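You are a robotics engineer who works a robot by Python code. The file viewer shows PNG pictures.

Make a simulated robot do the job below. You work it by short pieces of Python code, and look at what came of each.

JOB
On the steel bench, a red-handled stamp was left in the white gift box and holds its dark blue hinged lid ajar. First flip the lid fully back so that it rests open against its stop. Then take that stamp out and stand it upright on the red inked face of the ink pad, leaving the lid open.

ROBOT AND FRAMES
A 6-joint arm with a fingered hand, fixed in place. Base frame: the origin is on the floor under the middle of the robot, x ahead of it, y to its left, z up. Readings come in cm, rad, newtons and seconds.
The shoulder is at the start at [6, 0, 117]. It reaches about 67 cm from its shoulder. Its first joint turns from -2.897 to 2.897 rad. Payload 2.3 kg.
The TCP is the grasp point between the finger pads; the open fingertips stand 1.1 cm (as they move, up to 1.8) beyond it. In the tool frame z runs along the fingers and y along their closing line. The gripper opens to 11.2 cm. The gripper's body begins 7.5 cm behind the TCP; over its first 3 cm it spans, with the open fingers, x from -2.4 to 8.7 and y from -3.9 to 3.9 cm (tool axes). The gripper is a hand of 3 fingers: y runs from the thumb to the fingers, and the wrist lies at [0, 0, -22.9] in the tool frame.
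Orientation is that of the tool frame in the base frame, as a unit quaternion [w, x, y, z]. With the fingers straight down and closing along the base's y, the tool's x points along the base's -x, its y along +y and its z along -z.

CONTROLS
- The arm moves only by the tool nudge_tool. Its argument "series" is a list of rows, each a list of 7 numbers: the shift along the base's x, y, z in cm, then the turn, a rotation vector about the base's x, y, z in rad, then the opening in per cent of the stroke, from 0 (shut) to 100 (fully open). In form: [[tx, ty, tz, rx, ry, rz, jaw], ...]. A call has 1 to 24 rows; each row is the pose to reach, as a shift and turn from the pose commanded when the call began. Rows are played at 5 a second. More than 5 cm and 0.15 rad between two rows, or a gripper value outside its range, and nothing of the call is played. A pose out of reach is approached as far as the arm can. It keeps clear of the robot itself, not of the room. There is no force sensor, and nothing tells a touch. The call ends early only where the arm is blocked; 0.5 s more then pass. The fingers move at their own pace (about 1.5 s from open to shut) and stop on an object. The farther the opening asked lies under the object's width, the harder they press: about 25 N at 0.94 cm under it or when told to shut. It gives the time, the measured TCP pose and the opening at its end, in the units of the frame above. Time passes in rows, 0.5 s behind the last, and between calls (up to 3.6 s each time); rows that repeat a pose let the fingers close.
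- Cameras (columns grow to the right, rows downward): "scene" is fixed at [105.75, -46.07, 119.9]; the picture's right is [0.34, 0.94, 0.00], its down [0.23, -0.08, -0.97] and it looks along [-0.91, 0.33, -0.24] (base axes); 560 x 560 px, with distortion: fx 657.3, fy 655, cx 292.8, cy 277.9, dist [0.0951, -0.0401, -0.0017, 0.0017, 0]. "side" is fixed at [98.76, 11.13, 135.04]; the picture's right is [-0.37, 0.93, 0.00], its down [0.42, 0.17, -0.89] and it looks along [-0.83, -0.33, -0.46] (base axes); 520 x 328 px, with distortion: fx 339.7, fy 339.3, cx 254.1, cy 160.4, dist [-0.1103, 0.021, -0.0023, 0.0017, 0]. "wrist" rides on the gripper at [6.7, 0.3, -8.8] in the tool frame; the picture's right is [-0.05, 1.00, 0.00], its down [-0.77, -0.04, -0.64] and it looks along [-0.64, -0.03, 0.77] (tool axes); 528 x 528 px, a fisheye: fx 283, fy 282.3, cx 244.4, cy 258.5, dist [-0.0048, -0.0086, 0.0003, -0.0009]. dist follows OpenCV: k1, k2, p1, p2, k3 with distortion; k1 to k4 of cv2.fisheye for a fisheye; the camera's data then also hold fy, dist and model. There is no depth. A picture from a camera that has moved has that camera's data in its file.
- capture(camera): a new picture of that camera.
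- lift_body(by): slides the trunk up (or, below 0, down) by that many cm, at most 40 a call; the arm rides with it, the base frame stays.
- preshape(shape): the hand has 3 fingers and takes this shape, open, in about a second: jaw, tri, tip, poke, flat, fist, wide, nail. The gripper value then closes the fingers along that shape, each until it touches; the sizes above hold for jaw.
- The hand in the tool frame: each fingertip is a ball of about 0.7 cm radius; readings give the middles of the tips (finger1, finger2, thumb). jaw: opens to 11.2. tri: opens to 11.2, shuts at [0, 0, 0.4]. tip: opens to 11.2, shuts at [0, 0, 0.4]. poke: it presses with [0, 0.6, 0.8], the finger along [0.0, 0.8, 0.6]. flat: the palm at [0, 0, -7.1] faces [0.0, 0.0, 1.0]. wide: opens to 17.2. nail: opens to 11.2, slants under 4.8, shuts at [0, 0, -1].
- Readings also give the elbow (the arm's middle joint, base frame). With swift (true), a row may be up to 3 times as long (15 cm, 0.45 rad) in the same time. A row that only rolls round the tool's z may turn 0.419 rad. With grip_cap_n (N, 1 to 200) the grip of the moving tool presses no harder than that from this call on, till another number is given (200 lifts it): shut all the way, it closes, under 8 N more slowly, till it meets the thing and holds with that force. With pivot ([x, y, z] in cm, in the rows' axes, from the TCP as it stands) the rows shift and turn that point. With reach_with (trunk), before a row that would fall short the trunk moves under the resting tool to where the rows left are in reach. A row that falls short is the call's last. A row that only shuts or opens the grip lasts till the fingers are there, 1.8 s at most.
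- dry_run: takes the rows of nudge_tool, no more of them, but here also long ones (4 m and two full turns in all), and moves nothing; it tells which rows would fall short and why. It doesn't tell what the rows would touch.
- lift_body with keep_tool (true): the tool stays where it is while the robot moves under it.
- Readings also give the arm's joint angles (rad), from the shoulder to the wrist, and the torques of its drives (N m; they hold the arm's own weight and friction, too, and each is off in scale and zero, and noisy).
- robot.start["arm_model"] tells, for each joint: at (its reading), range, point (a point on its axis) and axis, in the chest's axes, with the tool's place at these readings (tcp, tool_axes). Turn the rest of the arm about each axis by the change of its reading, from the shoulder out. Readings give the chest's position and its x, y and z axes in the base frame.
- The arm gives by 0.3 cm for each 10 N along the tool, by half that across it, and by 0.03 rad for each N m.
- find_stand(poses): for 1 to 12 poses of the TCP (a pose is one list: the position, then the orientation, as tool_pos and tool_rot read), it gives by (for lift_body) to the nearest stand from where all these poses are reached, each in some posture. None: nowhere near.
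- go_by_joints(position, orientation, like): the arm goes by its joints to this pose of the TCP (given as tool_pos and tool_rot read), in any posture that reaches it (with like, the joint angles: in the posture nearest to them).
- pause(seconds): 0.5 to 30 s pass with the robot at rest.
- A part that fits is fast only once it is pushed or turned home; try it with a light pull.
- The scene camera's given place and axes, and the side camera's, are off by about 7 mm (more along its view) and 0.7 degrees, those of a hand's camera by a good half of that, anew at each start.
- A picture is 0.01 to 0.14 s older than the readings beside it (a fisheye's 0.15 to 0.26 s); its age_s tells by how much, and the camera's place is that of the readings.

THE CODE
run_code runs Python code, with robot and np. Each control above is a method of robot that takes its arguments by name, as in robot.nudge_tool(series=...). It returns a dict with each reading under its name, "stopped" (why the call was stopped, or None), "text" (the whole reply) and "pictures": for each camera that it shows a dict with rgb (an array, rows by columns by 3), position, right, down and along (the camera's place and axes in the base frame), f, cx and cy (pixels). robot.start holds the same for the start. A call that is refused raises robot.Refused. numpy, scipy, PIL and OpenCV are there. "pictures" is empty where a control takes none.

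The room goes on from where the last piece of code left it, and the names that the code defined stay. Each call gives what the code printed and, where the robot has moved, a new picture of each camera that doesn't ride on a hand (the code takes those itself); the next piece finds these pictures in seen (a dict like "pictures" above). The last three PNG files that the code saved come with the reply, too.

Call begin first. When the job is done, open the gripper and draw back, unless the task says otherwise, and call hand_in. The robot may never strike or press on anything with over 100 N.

Request:
begin()

```text
The code runs in /workdir/runs/start0.
time_s: 0.0
tool_pos: [36.29, -3.13, 116.15]
tool_rot: [0.001, 0.002, 1.0, 0.0]
gripper_width: 11.19
shape: jaw
fingertips: [[0.96, 6.23, 0.45], [-1.02, 6.26, 0.51], [-0.03, -6.36, 0.44]]
joint angles: [0.108, 0.281, 0.0, 1.393, -0.546, 1.768, -2.227]
joint torques: [-0.24, -4.99, 0.28, -2.41, 0.02, 0.02, -0.05]
elbow: [15.17, -0.88, 138.22]
trunk travel left (down, up): [-52.5, 6.5]
chest position: [-0.06, 0.13, 117.01]
chest axes: [[1.0, 0.0002, 0.0005], [-0.0002, 1.0, -0.001], [-0.0005, 0.001, 1.0]]
at 0 s; pictures: scene, side
```

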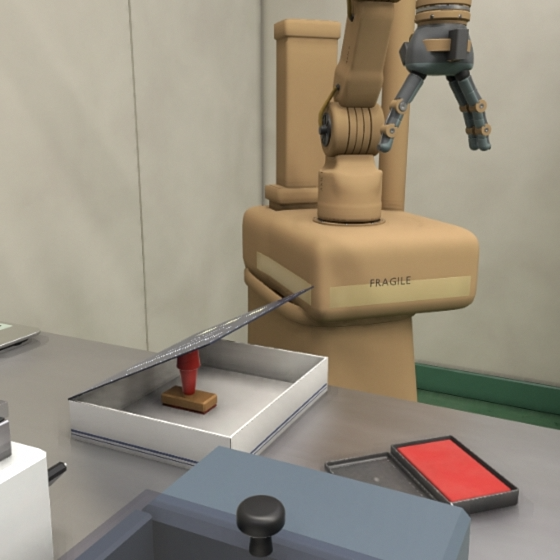

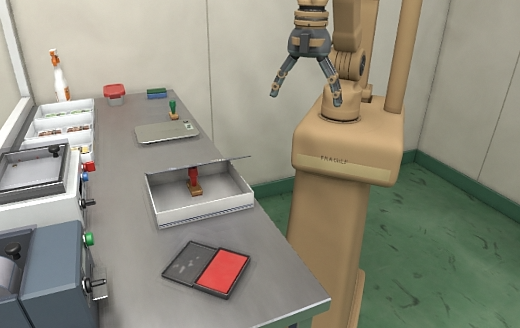

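```python
import numpy as np, cv2
from PIL import Image
print({k:v for k,v in robot.start.items() if k not in('pictures',)})
for k,p in robot.start['pictures'].items():
    print(k,{a:b for a,b in p.items() if a!='rgb'})
r=robot.capture(camera='wrist')
print(r['text'])
p=r['pictures']['wrist']; print({a:b for a,b in p.items() if a!='rgb'})
Image.fromarray(p['rgb']).resize((1056,1056),Image.LANCZOS).save('w.png')
Image.fromarray(robot.start['pictures']['scene']['rgb']).crop((0,250,560,560)).resize((1680,930),Image.LANCZOS).save('s.png')
Image.fromarray(robot.start['pictures']['side']['rgb']).crop((100,110,340,328)).resize((1200,1090),Image.LANCZOS).save('d.png')
```

```text
{'stopped': None, 'text': 'time_s: 0.0\ntool_pos: [36.29, -3.13, 116.15]\ntool_rot: [0.001, 0.002, 1.0, 0.0]\ngripper_width: 11.19\nshape: jaw\nfingertips: [[0.96, 6.23, 0.45], [-1.02, 6.26, 0.51], [-0.03, -6.36, 0.44]]\njoint angles: [0.108, 0.281, 0.0, 1.393, -0.546, 1.768, -2.227]\njoint torques: [-0.24, -4.99, 0.28, -2.41, 0.02, 0.02, -0.05]\nelbow: [15.17, -0.88, 138.22]\ntrunk travel left (down, up): [-52.5, 6.5]\nchest position: [-0.06, 0.13, 117.01]\nchest axes: [[1.0, 0.0002, 0.0005], [-0.0002, 1.0, -0.001], [-0.0005, 0.001, 1.0]]', 'time_s': 0.0, 'tool_pos': [36.29, -3.13, 116.15], 'tool_rot': [0.001, 0.002, 1.0, 0.0], 'gripper_width': 11.19, 'shape': 'jaw', 'fingertips': [[0.96, 6.23, 0.45], [-1.02, 6.26, 0.51], [-0.03, -6.36, 0.44]], 'joint angles': [0.108, 0.281, 0.0, 1.393, -0.546, 1.768, -2.227], 'joint torques': [-0.24, -4.99, 0.28, -2.41, 0.02, 0.02, -0.05], 'elbow': [15.17, -0.88, 138.22], 'trunk travel left (down, up)': [-52.5, 6.5], 'chest position': [-0.06, 0.13, 117.01], 'chest axes': [[1.0, 0.0002, 0.0005], [-0.0002, 1.0, -0.001], [-0.0005, 0.001, 1.0]], 'arm_model': {'at': [0.10891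, 0.2803, 0.0, 1.39277, -0.54664, 1.76854, -2.22652], 'range': [[-2.86234, 2.86234], [-1.46608, 2.05949], [0.0, 0.0], [0.03491, 2.56563], [-2.86234, 2.86234], [-2.86234, 2.86234], [-3.00197, 3.00197]], 'point': [[6.05, -0.11, -14.12], [6.06, -0.12, 0.01], [7.95, -0.33, 6.6], [15.22, -1.14, 21.16], [22.21, -1.91, 23.45], [36.41, -3.46, 21.98], [36.42, -3.44, 14.98]], 'axis': [[-0.0005, 0.001, -1.0], [0.1087, 0.9941, 0.001], [0.0, 0.0, 0.0], [0.1087, 0.9941, 0.001], [0.9888, -0.108, -0.1025], [0.5291, 0.6868, -0.4983], [0.0005, 0.0023, -1.0]], 'slides': [False, False, False, False, False, False, False], 'tcp': [36.42, -3.41, -0.89], 'tool_axes': [[-1.0, 0.0013, -0.0005], [0.0013, 1.0, 0.0023], [0.0005, 0.0023, -1.0]]}}
scene {'position': array([105.75, -46.07, 119.9 ]), 'right': array([0.3406, 0.9402, 0.    ]), 'down': array([ 0.2261, -0.0819, -0.9706]), 'along': array([-0.9126,  0.3306, -0.2405]), 'f': 657.3, 'cx': 292.8, 'cy': 277.9, 'fy': 655.0, 'dist': array([ 0.0951, -0.0401, -0.0017,  0.0017,  0.    ]), 'model': 'radial', 'age_s': 0.085}
wrist {'position': array([ 29.72,  -2.86, 124.9 ]), 'right': array([4.820e-02, 9.989e-01, 3.000e-04]), 'down': array([ 0.769 , -0.0373,  0.6382]), 'along': array([ 0.6375, -0.0305, -0.7699]), 'f': 283.0, 'cx': 244.4, 'cy': 258.5, 'fy': 282.3, 'dist': array([-0.0048, -0.0086,  0.0003, -0.0009]), 'model': 'fisheye', 'age_s': 0.228}
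side {'position': array([ 98.76,  11.13, 135.04]), 'right': array([-0.3703,  0.9289,  0.    ]), 'down': array([ 0.4248,  0.1693, -0.8893]), 'along': array([-0.8261, -0.3293, -0.4573]), 'f': 339.7, 'cx': 254.1, 'cy': 160.4, 'fy': 339.3, 'dist': array([-0.1103,  0.021 , -0.0023,  0.0017,  0.    ]), 'model': 'radial', 'age_s': 0.077}
taken
{'position': array([ 29.72,  -2.86, 124.9 ]), 'right': array([4.820e-02, 9.989e-01, 3.000e-04]), 'down': array([ 0.769 , -0.0373,  0.6382]), 'along': array([ 0.6375, -0.0305, -0.7699]), 'f': 283.0, 'cx': 244.4, 'cy': 258.5, 'fy': 282.3, 'dist': array([-0.0048, -0.0086,  0.0003, -0.0009]), 'model': 'fisheye', 'age_s': 0.228}
at 0 s; pictures: w.png, s.png, d.png
```

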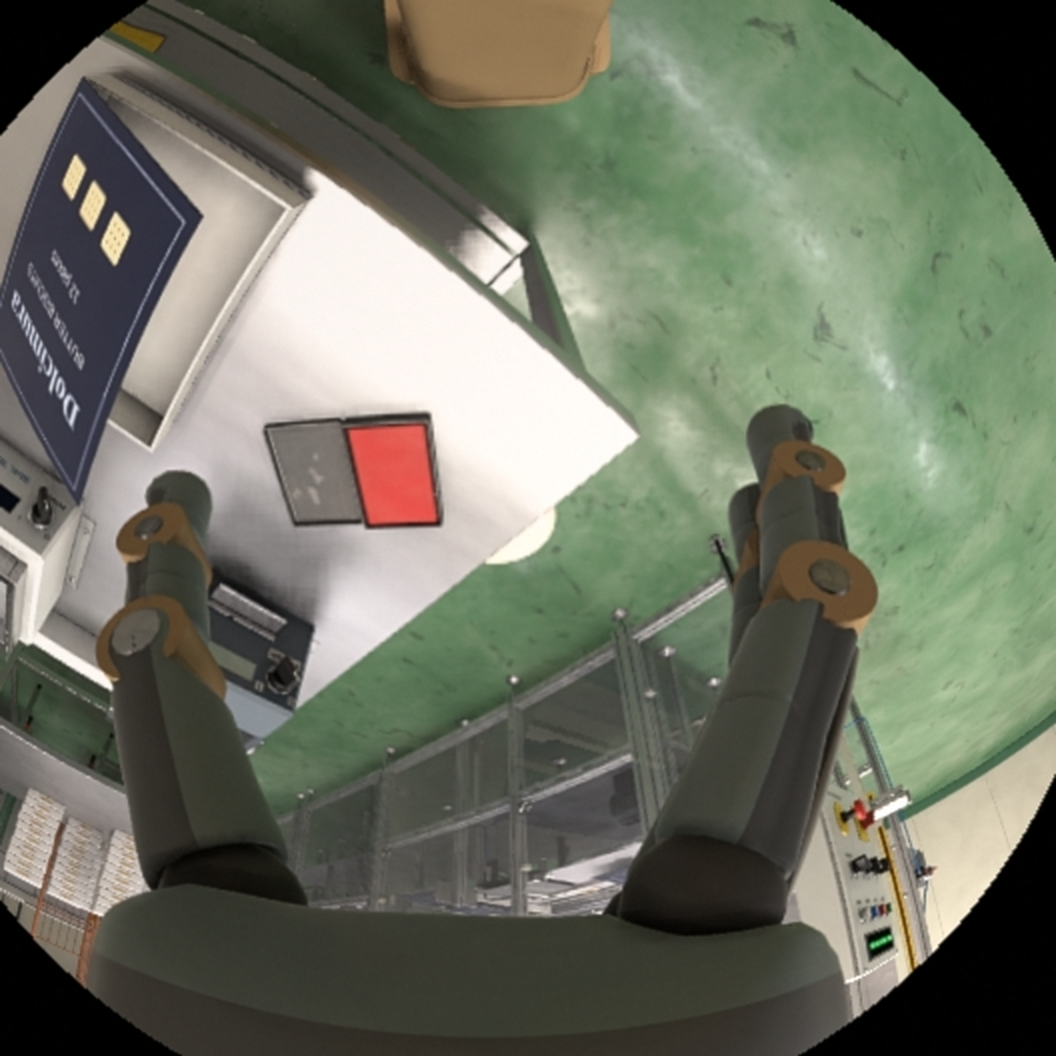

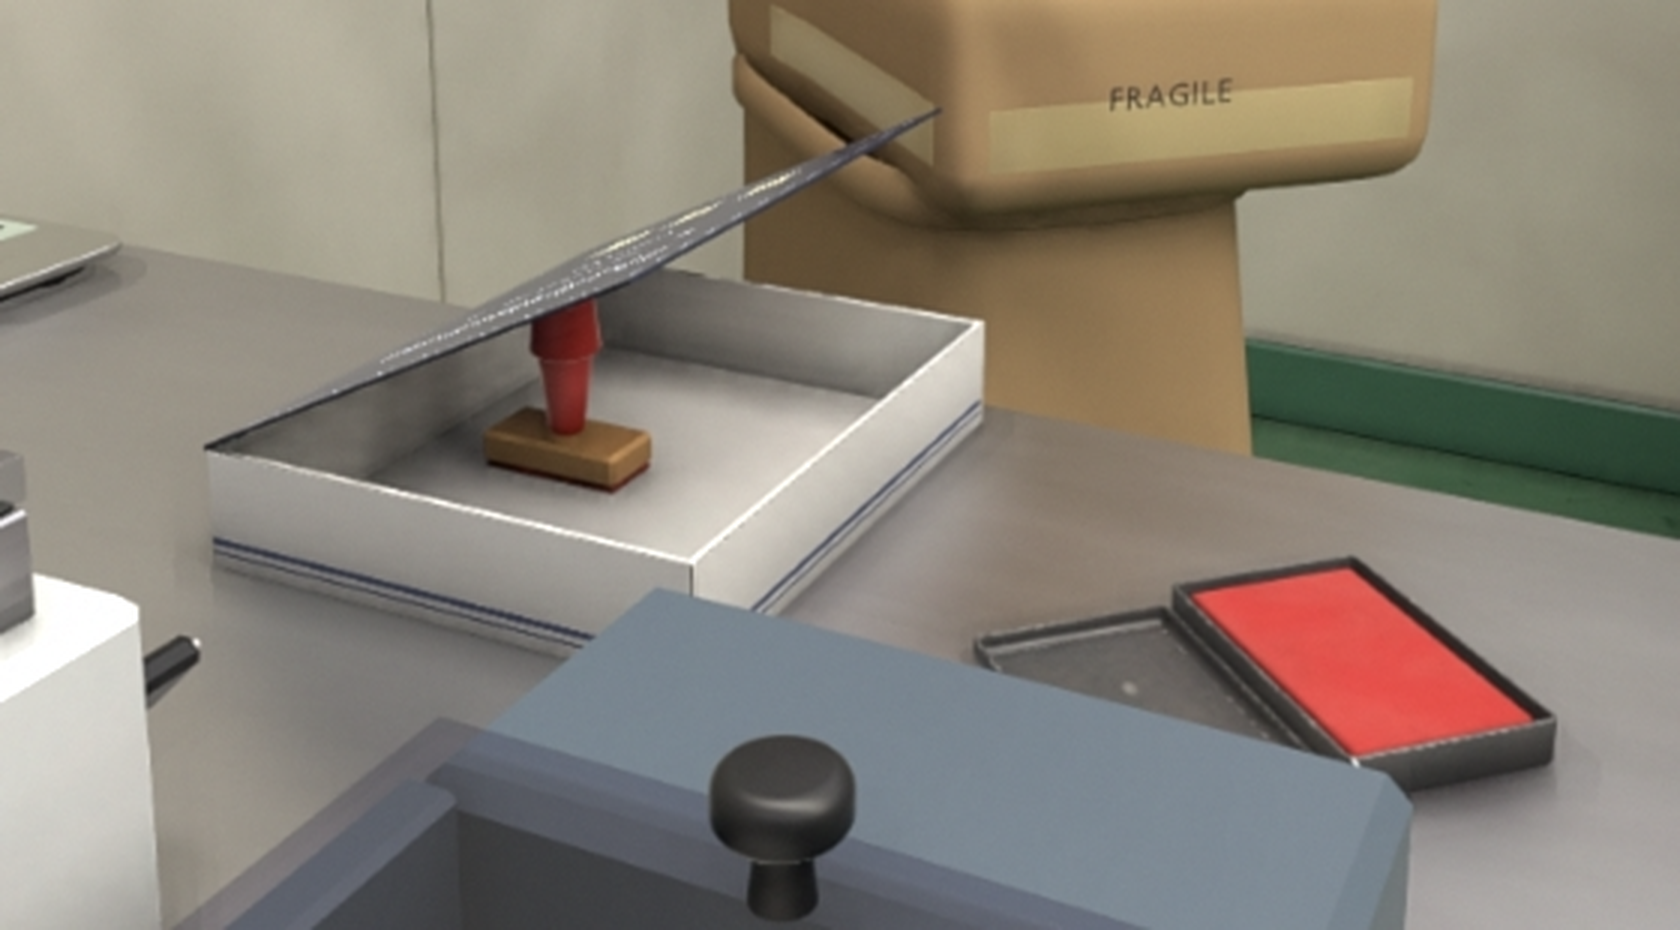

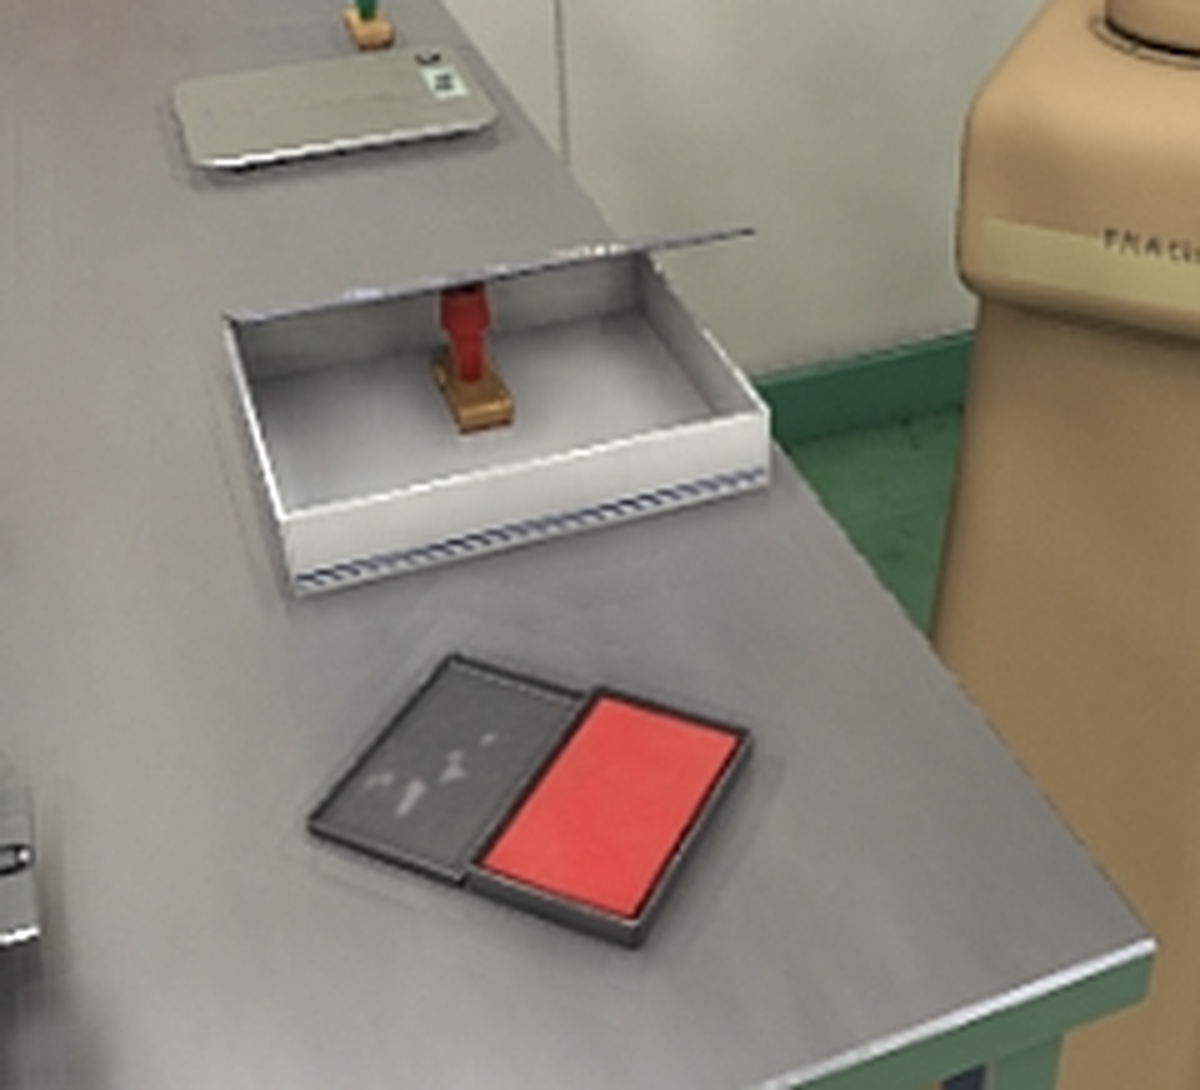

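```python
from scipy.spatial.transform import Rotation as Rot
from scipy.optimize import least_squares
np.set_printoptions(precision=2,suppress=True,linewidth=150)
def KM(p): return np.array([[p['f'],0,p['cx']],[0,p['fy'],p['cy']],[0,0,1.]])
def RM(p): return np.array([p['right'],p['down'],p['along']],float)
def ray(p,uv):
    pt=np.array([[uv]],float)
    if p['model']=='fisheye':
        x=(uv[0]-p['cx'])/p['f']; y=(uv[1]-p['cy'])/p['fy']; rd=np.hypot(x,y); th=rd; k=p['dist']
        for i in range(20): th=rd/(1+k[0]*th**2+k[1]*th**4+k[2]*th**6+k[3]*th**8)
        v=np.array([np.sin(th)*x/max(rd,1e-9),np.sin(th)*y/max(rd,1e-9),np.cos(th)])
    else:
        n=cv2.undistortPoints(pt,KM(p),np.array(p['dist']))[0,0]; v=np.array([n[0],n[1],1.])
    d=RM(p).T@v
    return np.array(p['position'],float),d/np.linalg.norm(d)
def proj(p,X):
    X=np.atleast_2d(np.array(X,float)); c=(X-p['position'])@RM(p).T
    if p['model']=='fisheye':
        r=np.hypot(c[:,0],c[:,1]); th=np.arctan2(r,c[:,2]); k=p['dist']
        rd=th*(1+k[0]*th**2+k[1]*th**4+k[2]*th**6+k[3]*th**8)
        o=np.c_[p['cx']+p['f']*rd*c[:,0]/r,p['cy']+p['fy']*rd*c[:,1]/r]
    else:
        o=cv2.projectPoints(c,np.zeros(3),np.zeros(3),KM(p),np.array(p['dist']))[0][:,0]
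    return o if len(o)>1 else o[0]
def tri(obs):
    A=np.zeros((3,3));b=np.zeros(3);rs=[ray(p,uv) for p,uv in obs]
    for o,d in rs:
        M=np.eye(3)-np.outer(d,d);A+=M;b+=M@o
    X=np.linalg.solve(A,b)
    return X,np.array([np.linalg.norm(np.cross(X-o,d)) for o,d in rs])
def onz(p,uv,z):
    o,d=ray(p,uv); return o+d*(z-o[2])/d[2]
def un(uv,s,x0=0,y0=0): return ((uv[0]+.5)/s-.5+x0,(uv[1]+.5)/s-.5+y0)
S0=robot.start['pictures']['scene'];D0=robot.start['pictures']['side'];W0=p
s=lambda u,v:(S0,un((u,v),3,0,250)); d=lambda u,v:(D0,un((u,v),5,100,110)); w=lambda u,v:(W0,un((u,v),2))
F={'A':[s(692,565),d(283,520),w(152,447)],'B':[s(983,322),d(768,410),w(312,197)],'C':[s(208,449),d(226,318)],
'D':[d(645,252),w(85,80)],'E':[s(941,109),d(755,232),w(201,216)],
'p1':[s(1193,594),d(602,697),w(347,428)],'p2':[s(1348,569),d(741,735),w(424,424)],'p3':[s(1533,718),d(634,916),w(438,522)],'p4':[s(1355,753),d(480,866),w(367,524)],
'stampneck':[s(567,430),d(470,377)],'stampmid':[s(565,352),d(466,330)],'benchcorner':[d(1155,942),w(638,436)],'Bbot':[s(982,425),d(768,487)],'stampc':[s(613,490),d(462,433)]}
for k,o in F.items(): print(k,*tri(o))
```

```text
A [ 49.82 -32.    89.87] [0.14 0.11 0.24]
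B [ 32.89 -14.72  89.75] [0.26 0.64 0.85]
C [ 35.7  -46.14  90.1 ] [0.04 0.04]
D [ 19.89 -28.55  90.16] [0.31 0.31]
E [ 31.81 -16.54  99.09] [0.05 0.13 0.1 ]
p1 [ 51.58 -15.22  86.76] [0.1  0.08 0.07]
p2 [51.58 -9.04 86.72] [0.08 0.09 0.05]
p3 [61.55 -9.02 86.74] [0.09 0.04 0.11]
p4 [ 61.56 -15.34  86.77] [0.05 0.03 0.05]
stampneck [ 32.48 -32.82  87.5 ] [0.05 0.05]
stampmid [ 32.55 -32.74  90.67] [0.12 0.12]
benchcorner [54.41  8.45 85.07] [0.01 0.01]
Bbot [ 33.31 -15.2   85.44] [0.08 0.08]
stampc [ 35.51 -31.66  86.05] [0.03 0.03]
at 0 s; pictures: none, as the robot has not moved
```

```python
def qR(q): return Rot.from_quat([q[1],q[2],q[3],q[0]])
def Rq(R): q=R.as_quat(); return [float(q[3]),float(q[0]),float(q[1]),float(q[2])]
class St: pass
st=St(); st.r=robot.start; st.jaw=100
st.P=np.array(robot.start['tool_pos']); st.R=qR(robot.start['tool_rot'])   # commanded pose, as tracked
def rows_for(poses):
    return [[*map(float,P-st.P),*map(float,(R*st.R.inv()).as_rotvec()),float(j)] for P,R,j in poses]
def line(P,R,jaw=None,step=2.5,rstep=0.08,frm=None):
    P0,R0=(st.P,st.R) if frm is None else frm
    P=np.array(P,float); jaw=st.jaw if jaw is None else jaw
    rv=(R*R0.inv()).as_rotvec()
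    n=max(1,int(np.ceil(max(np.linalg.norm(P-P0)/step,np.linalg.norm(rv)/rstep))))
    return [(P0+(P-P0)*i/n,Rot.from_rotvec(rv*i/n)*R0,jaw) for i in range(1,n+1)]
def report(r):
    e=np.array(r['tool_pos'])-st.P; er=(qR(r['tool_rot'])*st.R.inv()).as_rotvec()
    print('t',r['time_s'],'pos',r['tool_pos'],'err',e,'rerr',np.round(er*57.3,1),'w',r['gripper_width'],'stopped',r['stopped'],'q',r['joint angles'],'chest z',r['chest position'][2])
def play(poses,**kw):
    for i in range(0,len(poses),24):
        ch=poses[i:i+24]
        r=robot.nudge_tool(series=rows_for(ch),**kw); st.r=r
        st.P,st.R,st.jaw=ch[-1]
        if r['stopped'] or np.linalg.norm(np.array(r['tool_pos'])-st.P)>1.0:
            print(r['text']); report(r); st.P=np.array(r['tool_pos']); st.R=qR(r['tool_rot']); raise RuntimeError('stopped')
    report(r); return r
def go(P,R=None,jaw=None,step=2.5,rstep=0.08,**kw): return play(line(P,st.R if R is None else R,jaw,step,rstep),**kw)
def dry(poses):
    r=robot.dry_run(series=rows_for(poses)); print(r['text']); return r
def cap(c='wrist'): return robot.capture(camera=c)['pictures'][c]
def save(p,name,s=2,box=None,pts=None):
    im=Image.fromarray(p['rgb'])
    if box is None: box=(0,0,im.width,im.height)
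    im=im.crop(box); im=im.resize((im.width*s,im.height*s),Image.LANCZOS); a=np.array(im)
    if pts is not None:
        for uv in np.atleast_2d(proj(p,pts)):
            cv2.circle(a,(int(round((uv[0]-box[0]+.5)*s-.5)),int(round((uv[1]-box[1]+.5)*s-.5))),3,(0,255,0),-1)
    Image.fromarray(a).save(name)
def Rxyz(y,z):
    z=np.array(z,float);z/=np.linalg.norm(z);y=np.array(y,float);y=y-z*(y@z);y/=np.linalg.norm(y)
    return Rot.from_matrix(np.c_[np.cross(y,z),y,z])
f=np.array([1,1,0])/2**.5; up=np.array([0,0,1.]); h=np.array([1,-1,0])/2**.5
Rd=Rxyz(f,-up)
pl=line([38,-26,114],Rd); dry(pl[-24:])
```

```text
would fall short: row 10 (row 10: the arm is stretched; short by 2.4 cm and 0.07 rad; the last pose is in reach with the trunk moved by 5.0 cm; with reach_with the robot looks for a place from which the rows are in reach)
fingertips at the last pose, as now bent (base frame): [[41.7, -21.1, 113.5], [43.2, -22.5, 113.5], [33.6, -30.6, 113.6]]
at 0 s; pictures: scene, side
```

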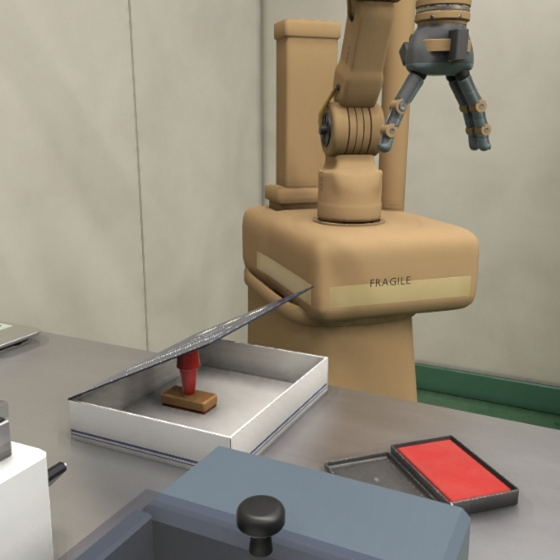

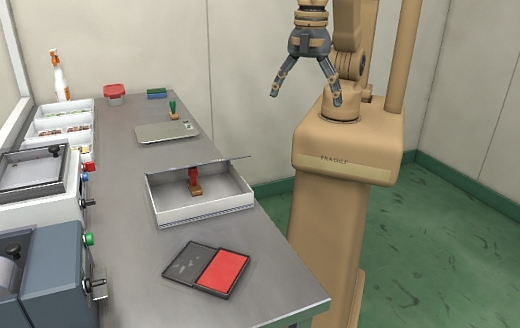

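```python
AM=robot.start['arm_model']; q0=np.array(AM['at']); PT=np.array(AM['point']); AX=np.array(AM['axis']); RG=np.array(AM['range'])
IDX=[0,1,3,4,5,6]
def fk(q,cz=117.0):
    R=Rot.identity(); t=np.zeros(3); pts=[]
    for i in IDX:
        pts.append(R.apply(PT[i])+t)
        Ri=Rot.from_rotvec(AX[i]/np.linalg.norm(AX[i])*(q[i]-q0[i]))
        t=R.apply(PT[i]-Ri.apply(PT[i]))+t; R=R*Ri
    c=np.array([-0.06,0.13,cz])
    return R.apply(AM['tcp'])+t+c, R*Rot.from_matrix(np.array(AM['tool_axes']).T), np.array(pts)+c
def ik(P,R,qi,cz=117.0):
    def res(x):
        q=np.zeros(7);q[IDX]=x;p_,r_,_=fk(q,cz); return np.r_[p_-P,20*(r_*R.inv()).as_rotvec()]
    x0=np.clip(np.array(qi)[IDX],RG[IDX,0]+1e-3,RG[IDX,1]-1e-3)
    o=least_squares(res,x0,bounds=(RG[IDX,0],RG[IDX,1]),max_nfev=60); q=np.zeros(7);q[IDX]=o.x
    return q,np.linalg.norm(o.fun)
def chk(poses,cz=None,qi=None,every=1):
    q=np.array(st.r['joint angles']) if qi is None else qi; cz=st.r['chest position'][2] if cz is None else cz
    for i,(P,R,j) in enumerate(poses):
        q,e=ik(P,R,q,cz)
        if i%every==0 or i==len(poses)-1 or e>0.1: print(i,P,q[IDX],'e %.2f'%e,'wrist',fk(q,cz)[2][4])
    return q
HD=np.array([18.9,-28.9,90.0])
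def rad(t): t=np.radians(t); return f*np.cos(t)+up*np.sin(t)
def nrm(t): t=np.radians(t); return -f*np.sin(t)+up*np.cos(t)   # top side of the lid
def lidpose(t,r=17.5,s=8,a=25,tt=None,off=0):
    tt=t if tt is None else tt
    z=-rad(tt)*np.cos(np.radians(a))+h*np.sin(np.radians(a))
    return HD+h*s+rad(t)*r+nrm(t)*off,Rxyz(-nrm(tt),z)
for cz in (117,):
  for a in (15,30):
    print(cz,a)
    P,R=lidpose(27,r=24,a=a); q=chk(line(P,R),cz,every=5)
    chk([(*lidpose(t,a=a),30) for t in range(27,150,10)],cz,q)
```

```text
117 15
0 [ 36.5   -4.15 115.2 ] [ 0.08  0.3   1.41 -0.6   1.73 -2.13] e 0.00 wrist [ 36.78  -2.56 138.01]
5 [ 37.56  -9.24 110.43] [ 0.01  0.49  1.44 -0.9   1.62 -1.73] e 0.00 wrist [ 40.21  -0.22 131.27]
10 [ 38.62 -14.34 105.66] [-0.01  0.83  1.28 -1.24  1.73 -1.43] e 0.00 wrist [ 44.6    0.49 122.02]
15 [ 39.68 -19.44 100.9 ] [ 0.03  1.43  0.58 -1.72  2.17 -1.59] e 0.00 wrist [ 49.41  -1.34 110.93]
0 [ 35.58 -23.53  97.94] [ 0.14  1.27  1.09 -1.56  1.78 -1.14] e 0.00 wrist [ 45.32  -5.43 107.98]
1 [ 34.44 -24.67 100.53] [ 0.22  0.99  1.38 -1.41  1.53 -1.03] e 0.00 wrist [ 42.74  -8.02 113.83]
2 [ 33.   -26.12 102.8 ] [ 0.33  0.77  1.57 -1.27  1.31 -1.03] e 0.00 wrist [ 39.47 -11.28 118.96]
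3 [ 31.3  -27.82 104.68] [ 0.47  0.58  1.68 -1.1   1.11 -1.13] e 0.00 wrist [ 35.62 -15.13 123.21]
4 [ 29.39 -29.72 106.11] [ 0.65  0.46  1.72 -0.85  0.96 -1.37] e 0.00 wrist [ 31.31 -19.44 126.45]
5 [ 27.34 -31.77 107.05] [ 0.86  0.42  1.69 -0.52  0.9  -1.74] e 0.00 wrist [ 26.67 -24.08 128.58]
6 [ 25.2  -33.91 107.48] [ 1.07  0.45  1.58 -0.23  0.98 -2.14] e 0.00 wrist [ 21.84 -28.91 129.54]
7 [ 23.05 -36.06 107.37] [ 1.26  0.57  1.4  -0.06  1.19 -2.47] e 0.00 wrist [ 16.96 -33.78 129.3 ]
8 [ 20.94 -38.17 106.74] [ 1.41  0.77  1.11 -0.01  1.47 -2.72] e 0.00 wrist [ 12.19 -38.55 127.86]
9 [ 18.94 -40.17 105.59] [ 1.53  1.11  0.57 -0.1   1.93 -2.91] e 0.00 wrist [  7.67 -43.08 125.28]
10 [ 17.11 -42.   103.98] [ 1.63  1.33  0.27 -0.1   2.15 -3.  ] e 2.10 wrist [  3.4  -44.07 121.73]
11 [ 15.51 -43.61 101.93] [ 1.7   1.42  0.27  0.01  2.13 -3.  ] e 4.66 wrist [  0.22 -44.01 117.96]
12 [ 14.18 -44.93  99.53] [ 1.76  1.52  0.25  0.11  2.13 -3.  ] e 7.21 wrist [ -2.4  -43.49 113.96]
117 30
0 [ 36.5   -4.15 115.2 ] [ 0.08  0.28  1.44 -0.59  1.7  -2.13] e 0.00 wrist [ 36.45  -2.47 138.  ]
5 [ 37.56  -9.24 110.43] [-0.02  0.4   1.59 -0.89  1.45 -1.64] e 0.00 wrist [ 38.11   0.49 131.12]
10 [ 38.62 -14.34 105.66] [-0.06  0.68  1.59 -1.27  1.44 -1.17] e 0.00 wrist [ 40.73   2.02 121.5 ]
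15 [ 39.68 -19.44 100.9 ] [-0.03  1.14  1.29 -1.65  1.7  -0.97] e 0.00 wrist [ 44.08   1.13 109.89]
0 [ 35.58 -23.53  97.94] [ 0.09  1.11  1.56 -1.71  1.51 -0.68] e 0.00 wrist [ 39.99  -2.97 106.94]
1 [ 34.44 -24.67 100.53] [ 0.17  0.86  1.78 -1.66  1.28 -0.56] e 0.00 wrist [ 37.55  -5.41 112.45]
2 [ 33.   -26.12 102.8 ] [ 0.29  0.64  1.95 -1.6   1.05 -0.51] e 0.00 wrist [ 34.47  -8.48 117.29]
3 [ 31.3  -27.82 104.68] [ 0.45  0.44  2.05 -1.49  0.8  -0.55] e 0.00 wrist [ 30.85 -12.11 121.29]
4 [ 29.39 -29.72 106.11] [ 0.66  0.31  2.09 -1.23  0.54 -0.75] e 0.00 wrist [ 26.79 -16.17 124.35]
5 [ 27.34 -31.77 107.05] [ 0.9   0.25  2.06 -0.56  0.36 -1.42] e 0.00 wrist [ 22.41 -20.54 126.35]
6 [ 25.2  -33.91 107.48] [ 1.13  0.29  1.96  0.21  0.47 -2.32] e 0.00 wrist [ 17.85 -25.09 127.26]
7 [ 23.05 -36.06 107.37] [ 1.33  0.4   1.79  0.44  0.74 -2.73] e 0.00 wrist [ 13.26 -29.68 127.03]
8 [ 20.94 -38.17 106.74] [ 1.49  0.57  1.57  0.45  1.04 -2.92] e 0.00 wrist [  8.76 -34.18 125.68]
9 [ 18.94 -40.17 105.59] [ 1.61  0.8   1.27  0.39  1.35 -3.  ] e 0.07 wrist [  4.56 -38.47 123.29]
10 [ 17.11 -42.   103.98] [ 1.69  1.13  0.77  0.26  1.73 -3.  ] e 0.51 wrist [  0.96 -42.62 120.08]
11 [ 15.51 -43.61 101.93] [ 1.76  1.48  0.25  0.21  2.05 -3.  ] e 1.49 wrist [ -2.51 -43.56 115.73]
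12 [ 14.18 -44.93  99.53] [ 1.82  1.57  0.26  0.31  2.04 -3.  ] e 4.02 wrist [ -4.81 -42.72 111.54]
at 0 s; pictures: none, as the robot has not moved
```

```python
go([33,-19,110],Rd); W1=cap()
go([21,-31,110],Rd); W2=cap()
save(W1,'w1.png');save(W2,'w2.png')
```

```text
t 2.5 pos [33.07, -19.1, 109.94] err [ 0.07 -0.1  -0.06] rerr [ 0.1 -0.1  0.1] w 11.19 stopped None q [0.62, 0.421, 0.0, 1.471, -0.428, 1.482, -1.836] chest z 116.95
t 5.1 pos [21.16, -31.28, 109.83] err [ 0.16 -0.28 -0.17] rerr [-0.1 -0.2  0.2] w 11.19 stopped None q [1.117, 0.501, 0.0, 1.346, -0.45, 1.538, -2.358] chest z 116.95
at 5 s; pictures: scene, side, w1.png, w2.png
```

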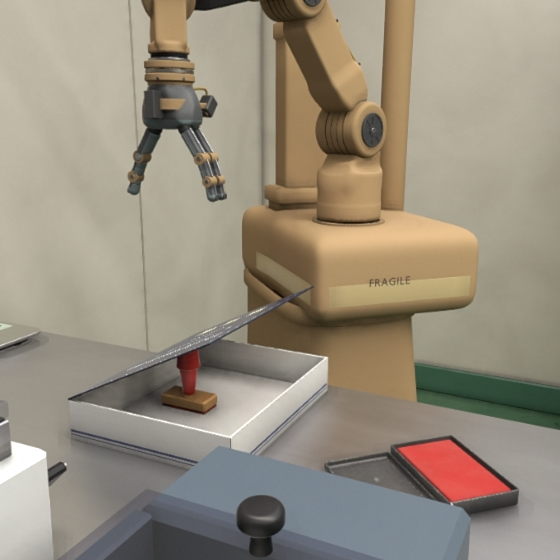

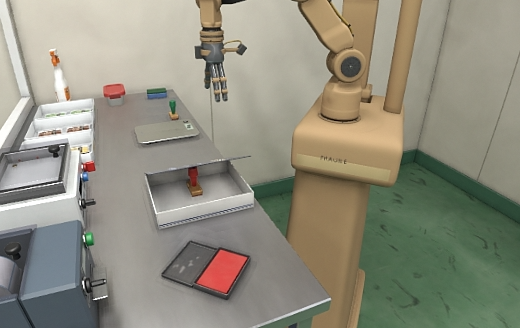

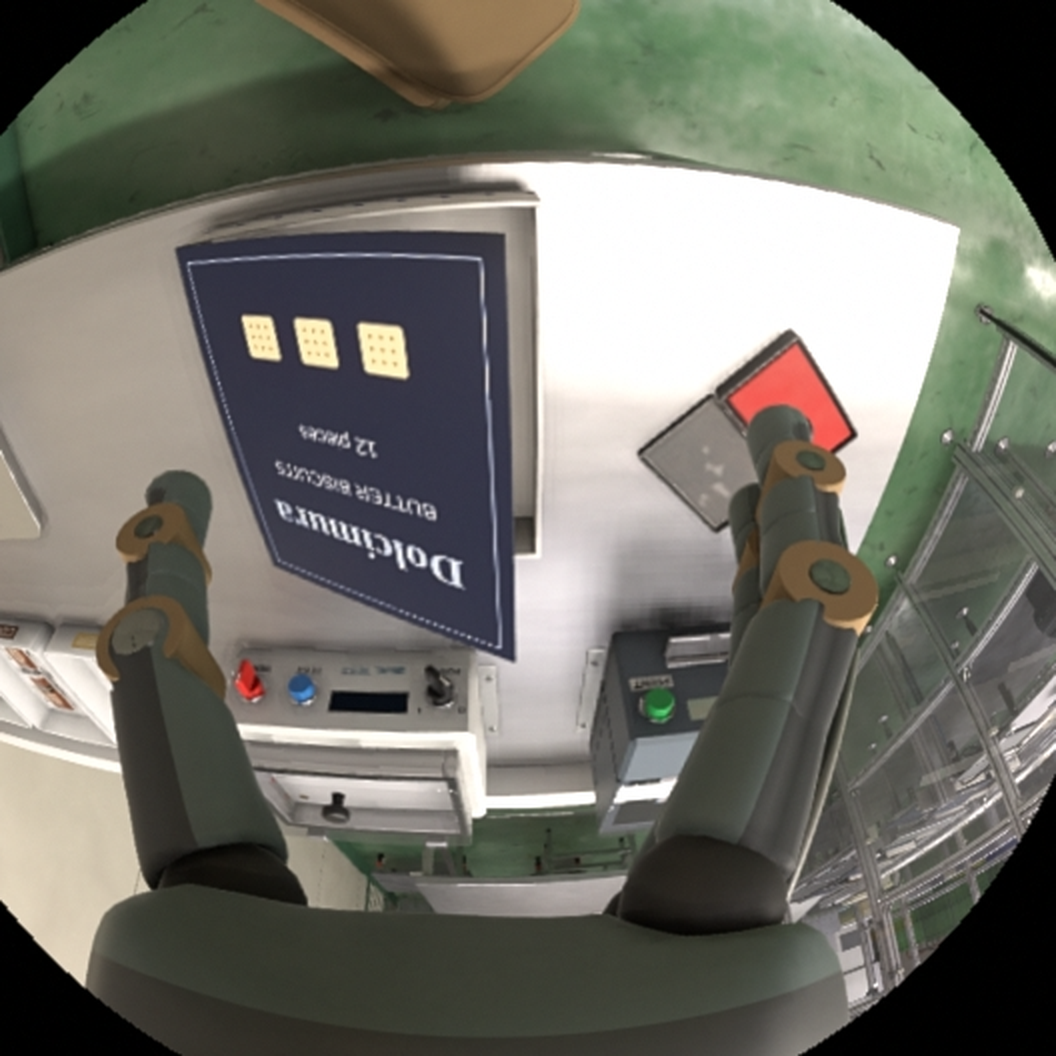

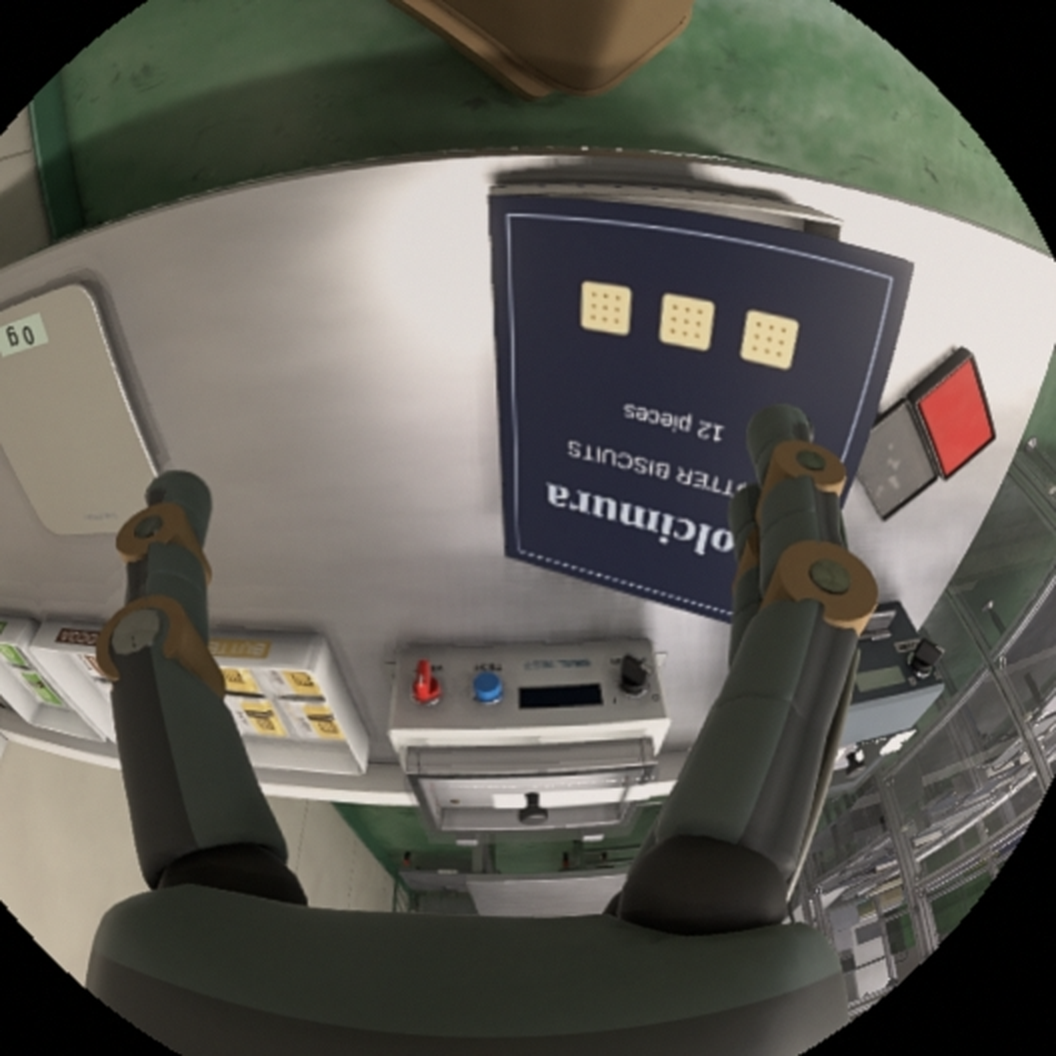

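```python
W2b=cap(); print(W2['position'],W2b['position'])
w1=lambda u,v:(W1,un((u,v),2)); w2=lambda u,v:(W2,un((u,v),2))
F={'Dlid':[w(85,80),w1(177,248),w2(489,197)],'Clid':[w1(273,566),w2(505,556),s(208,446),d(226,316)],'Clid_w':[w1(273,566),w2(505,556)],
'E':[s(941,109),d(755,232),w(201,216),w1(504,234),w2(913,264)],'E_w':[w(201,216),w1(504,234),w2(913,264)],'F':[w(78,500),w1(515,661)],
'A':[s(692,565),d(283,520),w(152,447),w1(540,557)],'B':[s(983,322),d(768,410),w(312,197),w1(538,203),w2(841,222)],
'p2':[s(1348,569),d(741,735),w(424,424),w1(794,343),w2(968,364)]}
G={}
for k,o in F.items(): G[k],e=tri(o); print(k,G[k],e)
print(onz(W2,un((165,470),2),87),onz(W2,un((90,288),2),87))
```

```text
[ 16.65 -26.3  118.74] [ 16.65 -26.3  118.74]
Dlid [ 19.29 -29.02  90.  ] [0.52 0.32 0.23]
Clid [ 35.8  -45.93  90.22] [0.11 0.34 0.23 0.09]
Clid_w [ 35.5  -45.22  90.8 ] [0.05 0.05]
E [ 31.57 -16.52  99.01] [0.09 0.13 0.3  0.22 0.18]
E_w [ 31.51 -16.53  99.13] [0.31 0.18 0.17]
F [ 48.7 -33.9  98.3] [0.08 0.08]
A [ 49.79 -32.02  89.85] [0.12 0.11 0.25 0.05]
B [ 32.88 -14.9   89.72] [0.15 0.48 1.02 0.44 0.06]
p2 [51.49 -9.03 86.7 ] [0.11 0.08 0.11 0.35 0.27]
[ 13.   -58.94  87.  ] [  1.52 -48.96  87.  ]
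at 5 s; pictures: none, as the robot has not moved
```

```python
HD=np.array([19.1,-28.9,90.0]); h=np.array([0.70,-0.715,0]); h/=np.linalg.norm(h); f=np.array([-h[1],h[0],0])
P,R=lidpose(27,r=24,s=7.5,a=18,tt=33)
p1=line(P+[-2,0,8],Rot.from_rotvec(0.6*(R*st.R.inv()).as_rotvec())*st.R,45)
p2=line(P,R,45,frm=p1[-1][:2])
chk(p1+p2,every=3); dry(p1+p2)
```

```text
0 [ 22.85 -29.7  109.88] [ 1.01  0.43  1.45 -0.48  1.45 -2.2 ] e 0.00 wrist [ 23.6  -28.33 132.69]
3 [ 28.39 -25.8  109.51] [ 0.68  0.4   1.56 -0.68  1.35 -1.76] e 0.00 wrist [ 31.29 -20.34 131.53]
6 [ 33.93 -21.9  109.14] [ 0.37  0.55  1.43 -0.94  1.5  -1.48] e 0.00 wrist [ 38.73 -12.51 129.43]
9 [ 37.96 -19.3  107.56] [ 0.16  0.79  1.2  -1.18  1.71 -1.38] e 0.00 wrist [ 44.33  -6.32 125.28]
12 [ 38.96 -19.3  103.56] [ 0.08  1.02  1.1  -1.37  1.78 -1.27] e 0.00 wrist [ 46.51  -3.22 117.96]
14 [ 39.63 -19.3  100.9 ] [ 0.04  1.22  0.94 -1.52  1.89 -1.28] e 0.00 wrist [ 47.72  -1.49 112.74]
every row is in reach
fingertips at the last pose, as now bent (base frame): [[41.1, -17.0, 95.2], [42.8, -18.0, 95.6], [37.1, -22.2, 105.9]]
at 5 s; pictures: scene, side
```

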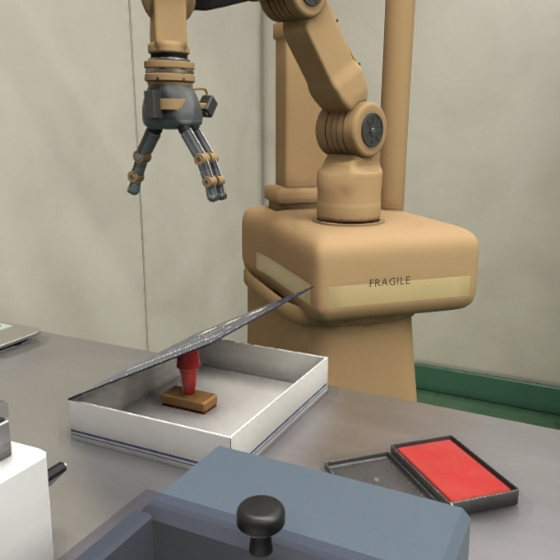

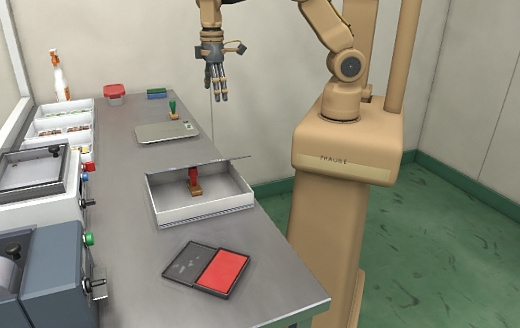

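```python
r=play(p1+p2); r=robot.pause(seconds=0.5); report(r); print(r['fingertips'])
W3=cap()
def lidpts(t): return np.array([HD+h*s_+rad(t)*r_ for s_,r_ in [(0,0),(0,5),(0,10),(0,15),(0,19.7),(6,19.7),(12,19.7),(18,19.7),(24,19.7),(24,0)]])
save(W3,'w.png',pts=lidpts(27.2))
```

```text
t 8.7 pos [39.73, -19.34, 100.97] err [ 0.1  -0.04  0.07] rerr [ 0.3  0.2 -0. ] w 5.04 stopped None q [0.042, 1.225, 0.0, 0.923, -1.517, 1.887, -1.297] chest z 116.96
t 9.2 pos [39.77, -19.42, 100.92] err [ 0.14 -0.12  0.02] rerr [ 0.2 -0.1 -0.1] w 5.04 stopped None q [0.042, 1.229, 0.0, 0.915, -1.518, 1.892, -1.302] chest z 116.96
[[1.01, 3.23, 0.43], [-0.98, 3.18, 0.39], [0.04, -3.3, 0.29]]
at 9 s; pictures: scene, side, w.png
```

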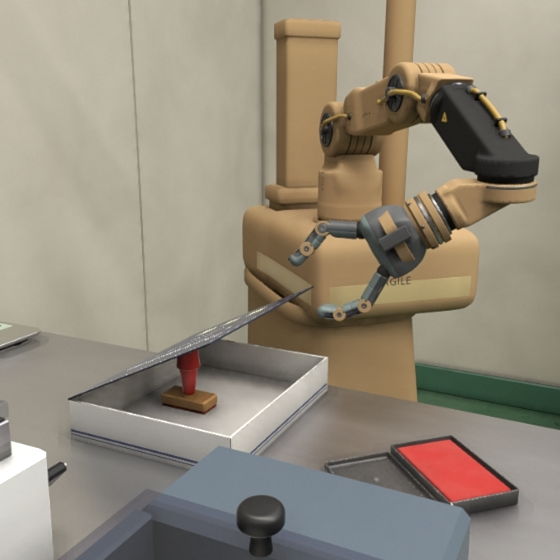

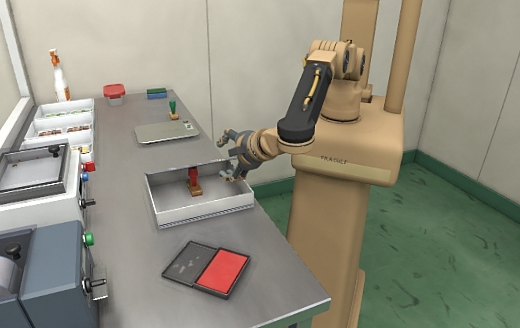

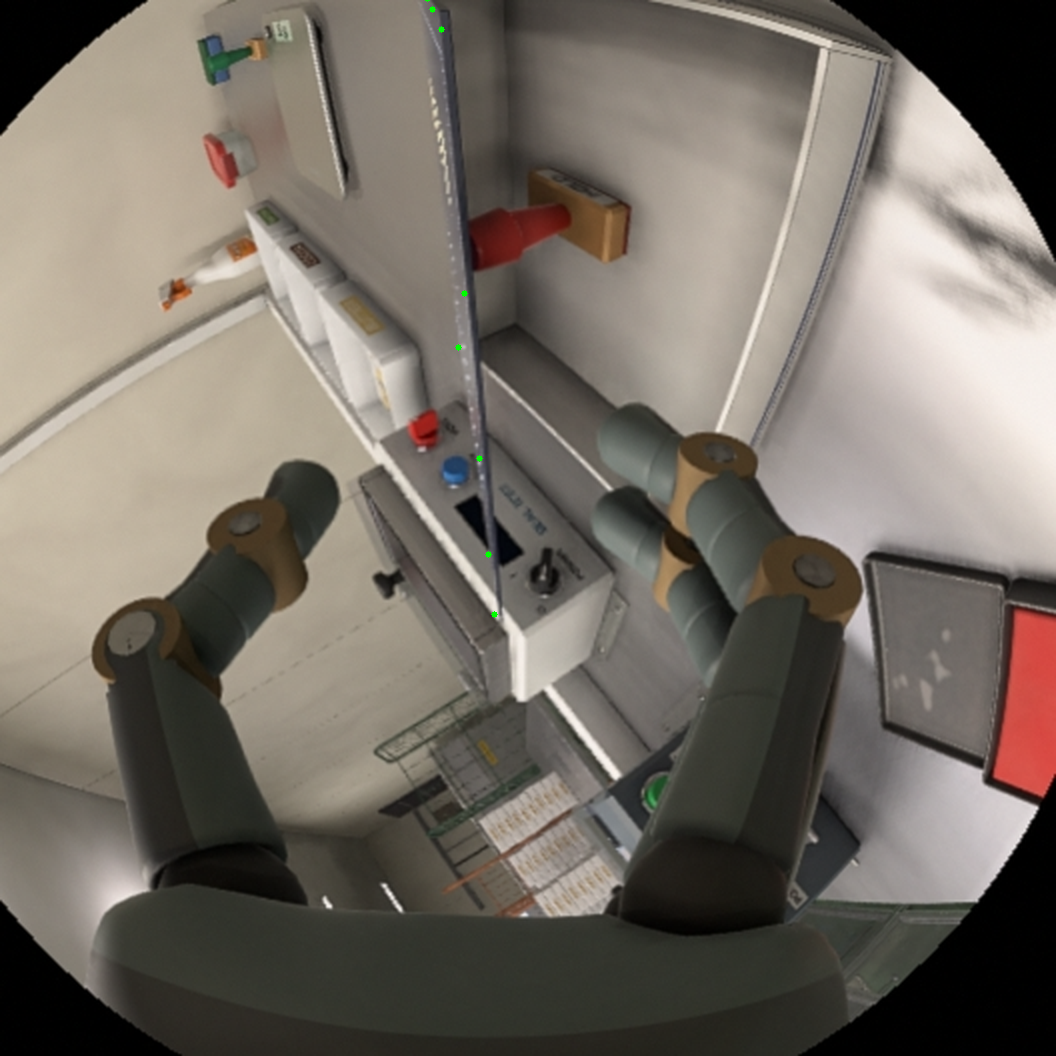

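```python
P,R=lidpose(27,r=17.3,s=7.5,a=18,tt=33,off=-0.15)
go(P,R,45,step=1.2)
r=play([(P,R,30),(P,R,22),(P,R,14),(P,R,14)]); print(r['fingertips'])
W4=cap(); save(W4,'w.png',pts=lidpts(27.2))
```

```text
t 10.6 pos [35.46, -23.6, 97.73] err [ 0.05 -0.17  0.01] rerr [ 0.2 -0.2  0. ] w 5.04 stopped None q [0.152, 1.143, 0.0, 1.293, -1.477, 1.573, -0.967] chest z 116.96
t 13.5 pos [35.55, -23.61, 97.75] err [ 0.14 -0.18  0.03] rerr [ 0.3 -0.1 -0. ] w 1.57 stopped None q [0.155, 1.141, 0.0, 1.297, -1.477, 1.571, -0.967] chest z 116.96
[[0.97, 1.38, 0.38], [-1.12, 1.39, 0.44], [0.03, -1.57, 0.35]]
at 14 s; pictures: scene, side, w.png
```

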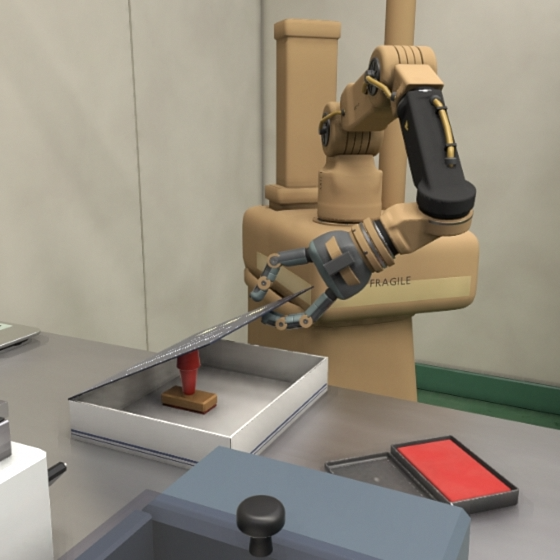

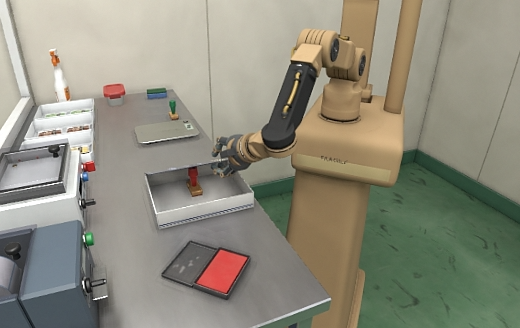

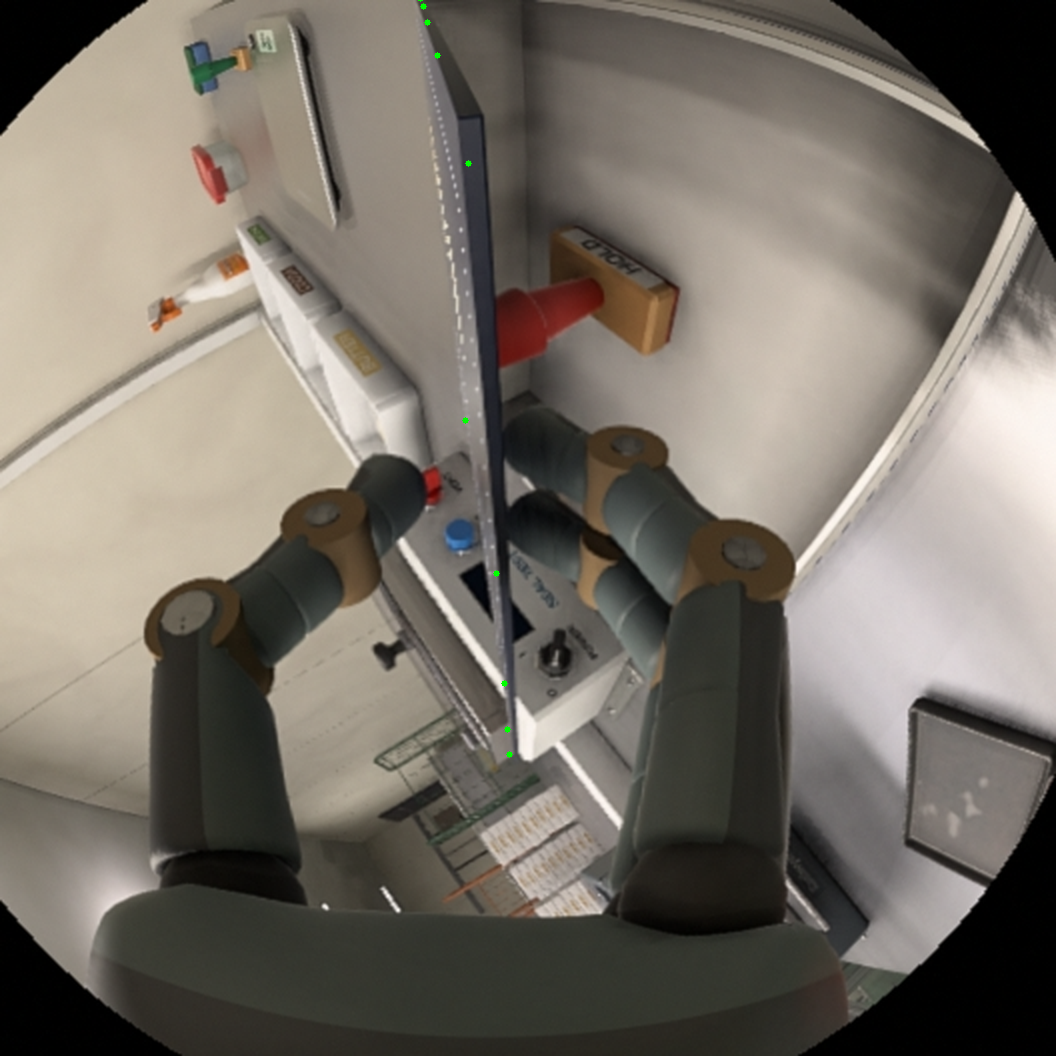

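```python
TT=lambda t:33+(t-27)*0.75
def arc(t0,t1,dt=2.0,jaw=14):
    n=max(1,int(np.ceil(abs(t1-t0)/dt)))
    return [(*lidpose(t,r=17.3,s=7.5,a=18,tt=TT(t),off=-0.15),jaw) for t in np.linspace(t0,t1,n+1)[1:]]
chk(arc(27,137,10))
play(arc(27,33,1)+arc(33,55,2))
W5=cap(); save(W5,'w.png',pts=lidpts(55-2.5))
```

```text
0 [ 34.28 -24.53 100.29] [ 0.22  0.92  1.51 -1.39  1.4  -0.91] e 0.00 wrist [ 41.17  -7.92 114.42]
1 [ 32.86 -25.93 102.55] [ 0.32  0.73  1.66 -1.3   1.23 -0.92] e 0.00 wrist [ 38.32 -10.7  118.72]
2 [ 31.17 -27.58 104.43] [ 0.45  0.56  1.76 -1.18  1.06 -1.  ] e 0.00 wrist [ 35.04 -13.92 122.36]
3 [ 29.28 -29.43 105.87] [ 0.6   0.45  1.81 -0.99  0.92 -1.18] e 0.00 wrist [ 31.39 -17.48 125.25]
4 [ 27.23 -31.43 106.82] [ 0.78  0.38  1.81 -0.74  0.81 -1.46] e 0.00 wrist [ 27.48 -21.31 127.33]
5 [ 25.1  -33.52 107.27] [ 0.97  0.38  1.75 -0.43  0.79 -1.83] e 0.00 wrist [ 23.39 -25.31 128.54]
6 [ 22.95 -35.63 107.19] [ 1.15  0.43  1.64 -0.17  0.87 -2.2 ] e 0.00 wrist [ 19.22 -29.39 128.87]
7 [ 20.84 -37.7  106.59] [ 1.31  0.54  1.49 -0.02  1.02 -2.49] e 0.00 wrist [ 15.08 -33.44 128.31]
8 [ 18.83 -39.66 105.48] [ 1.44  0.71  1.27  0.04  1.23 -2.7 ] e 0.00 wrist [ 11.06 -37.38 126.87]
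9 [ 16.99 -41.46 103.91] [ 1.54  0.93  0.96  0.03  1.5  -2.84] e 0.00 wrist [  7.25 -41.11 124.6 ]
10 [ 15.38 -43.04 101.91] [ 1.62  1.34  0.27 -0.12  1.98 -2.97] e 0.28 wrist [  3.75 -44.11 121.54]
t 17.3 pos [31.62, -27.47, 104.01] err [ 0.09 -0.24 -0.08] rerr [-0.1  0.  -0.1] w 1.57 stopped None q [0.424, 0.609, 0.0, 1.73, -1.206, 1.096, -0.984] chest z 116.96
at 17 s; pictures: scene, side, w.png
```

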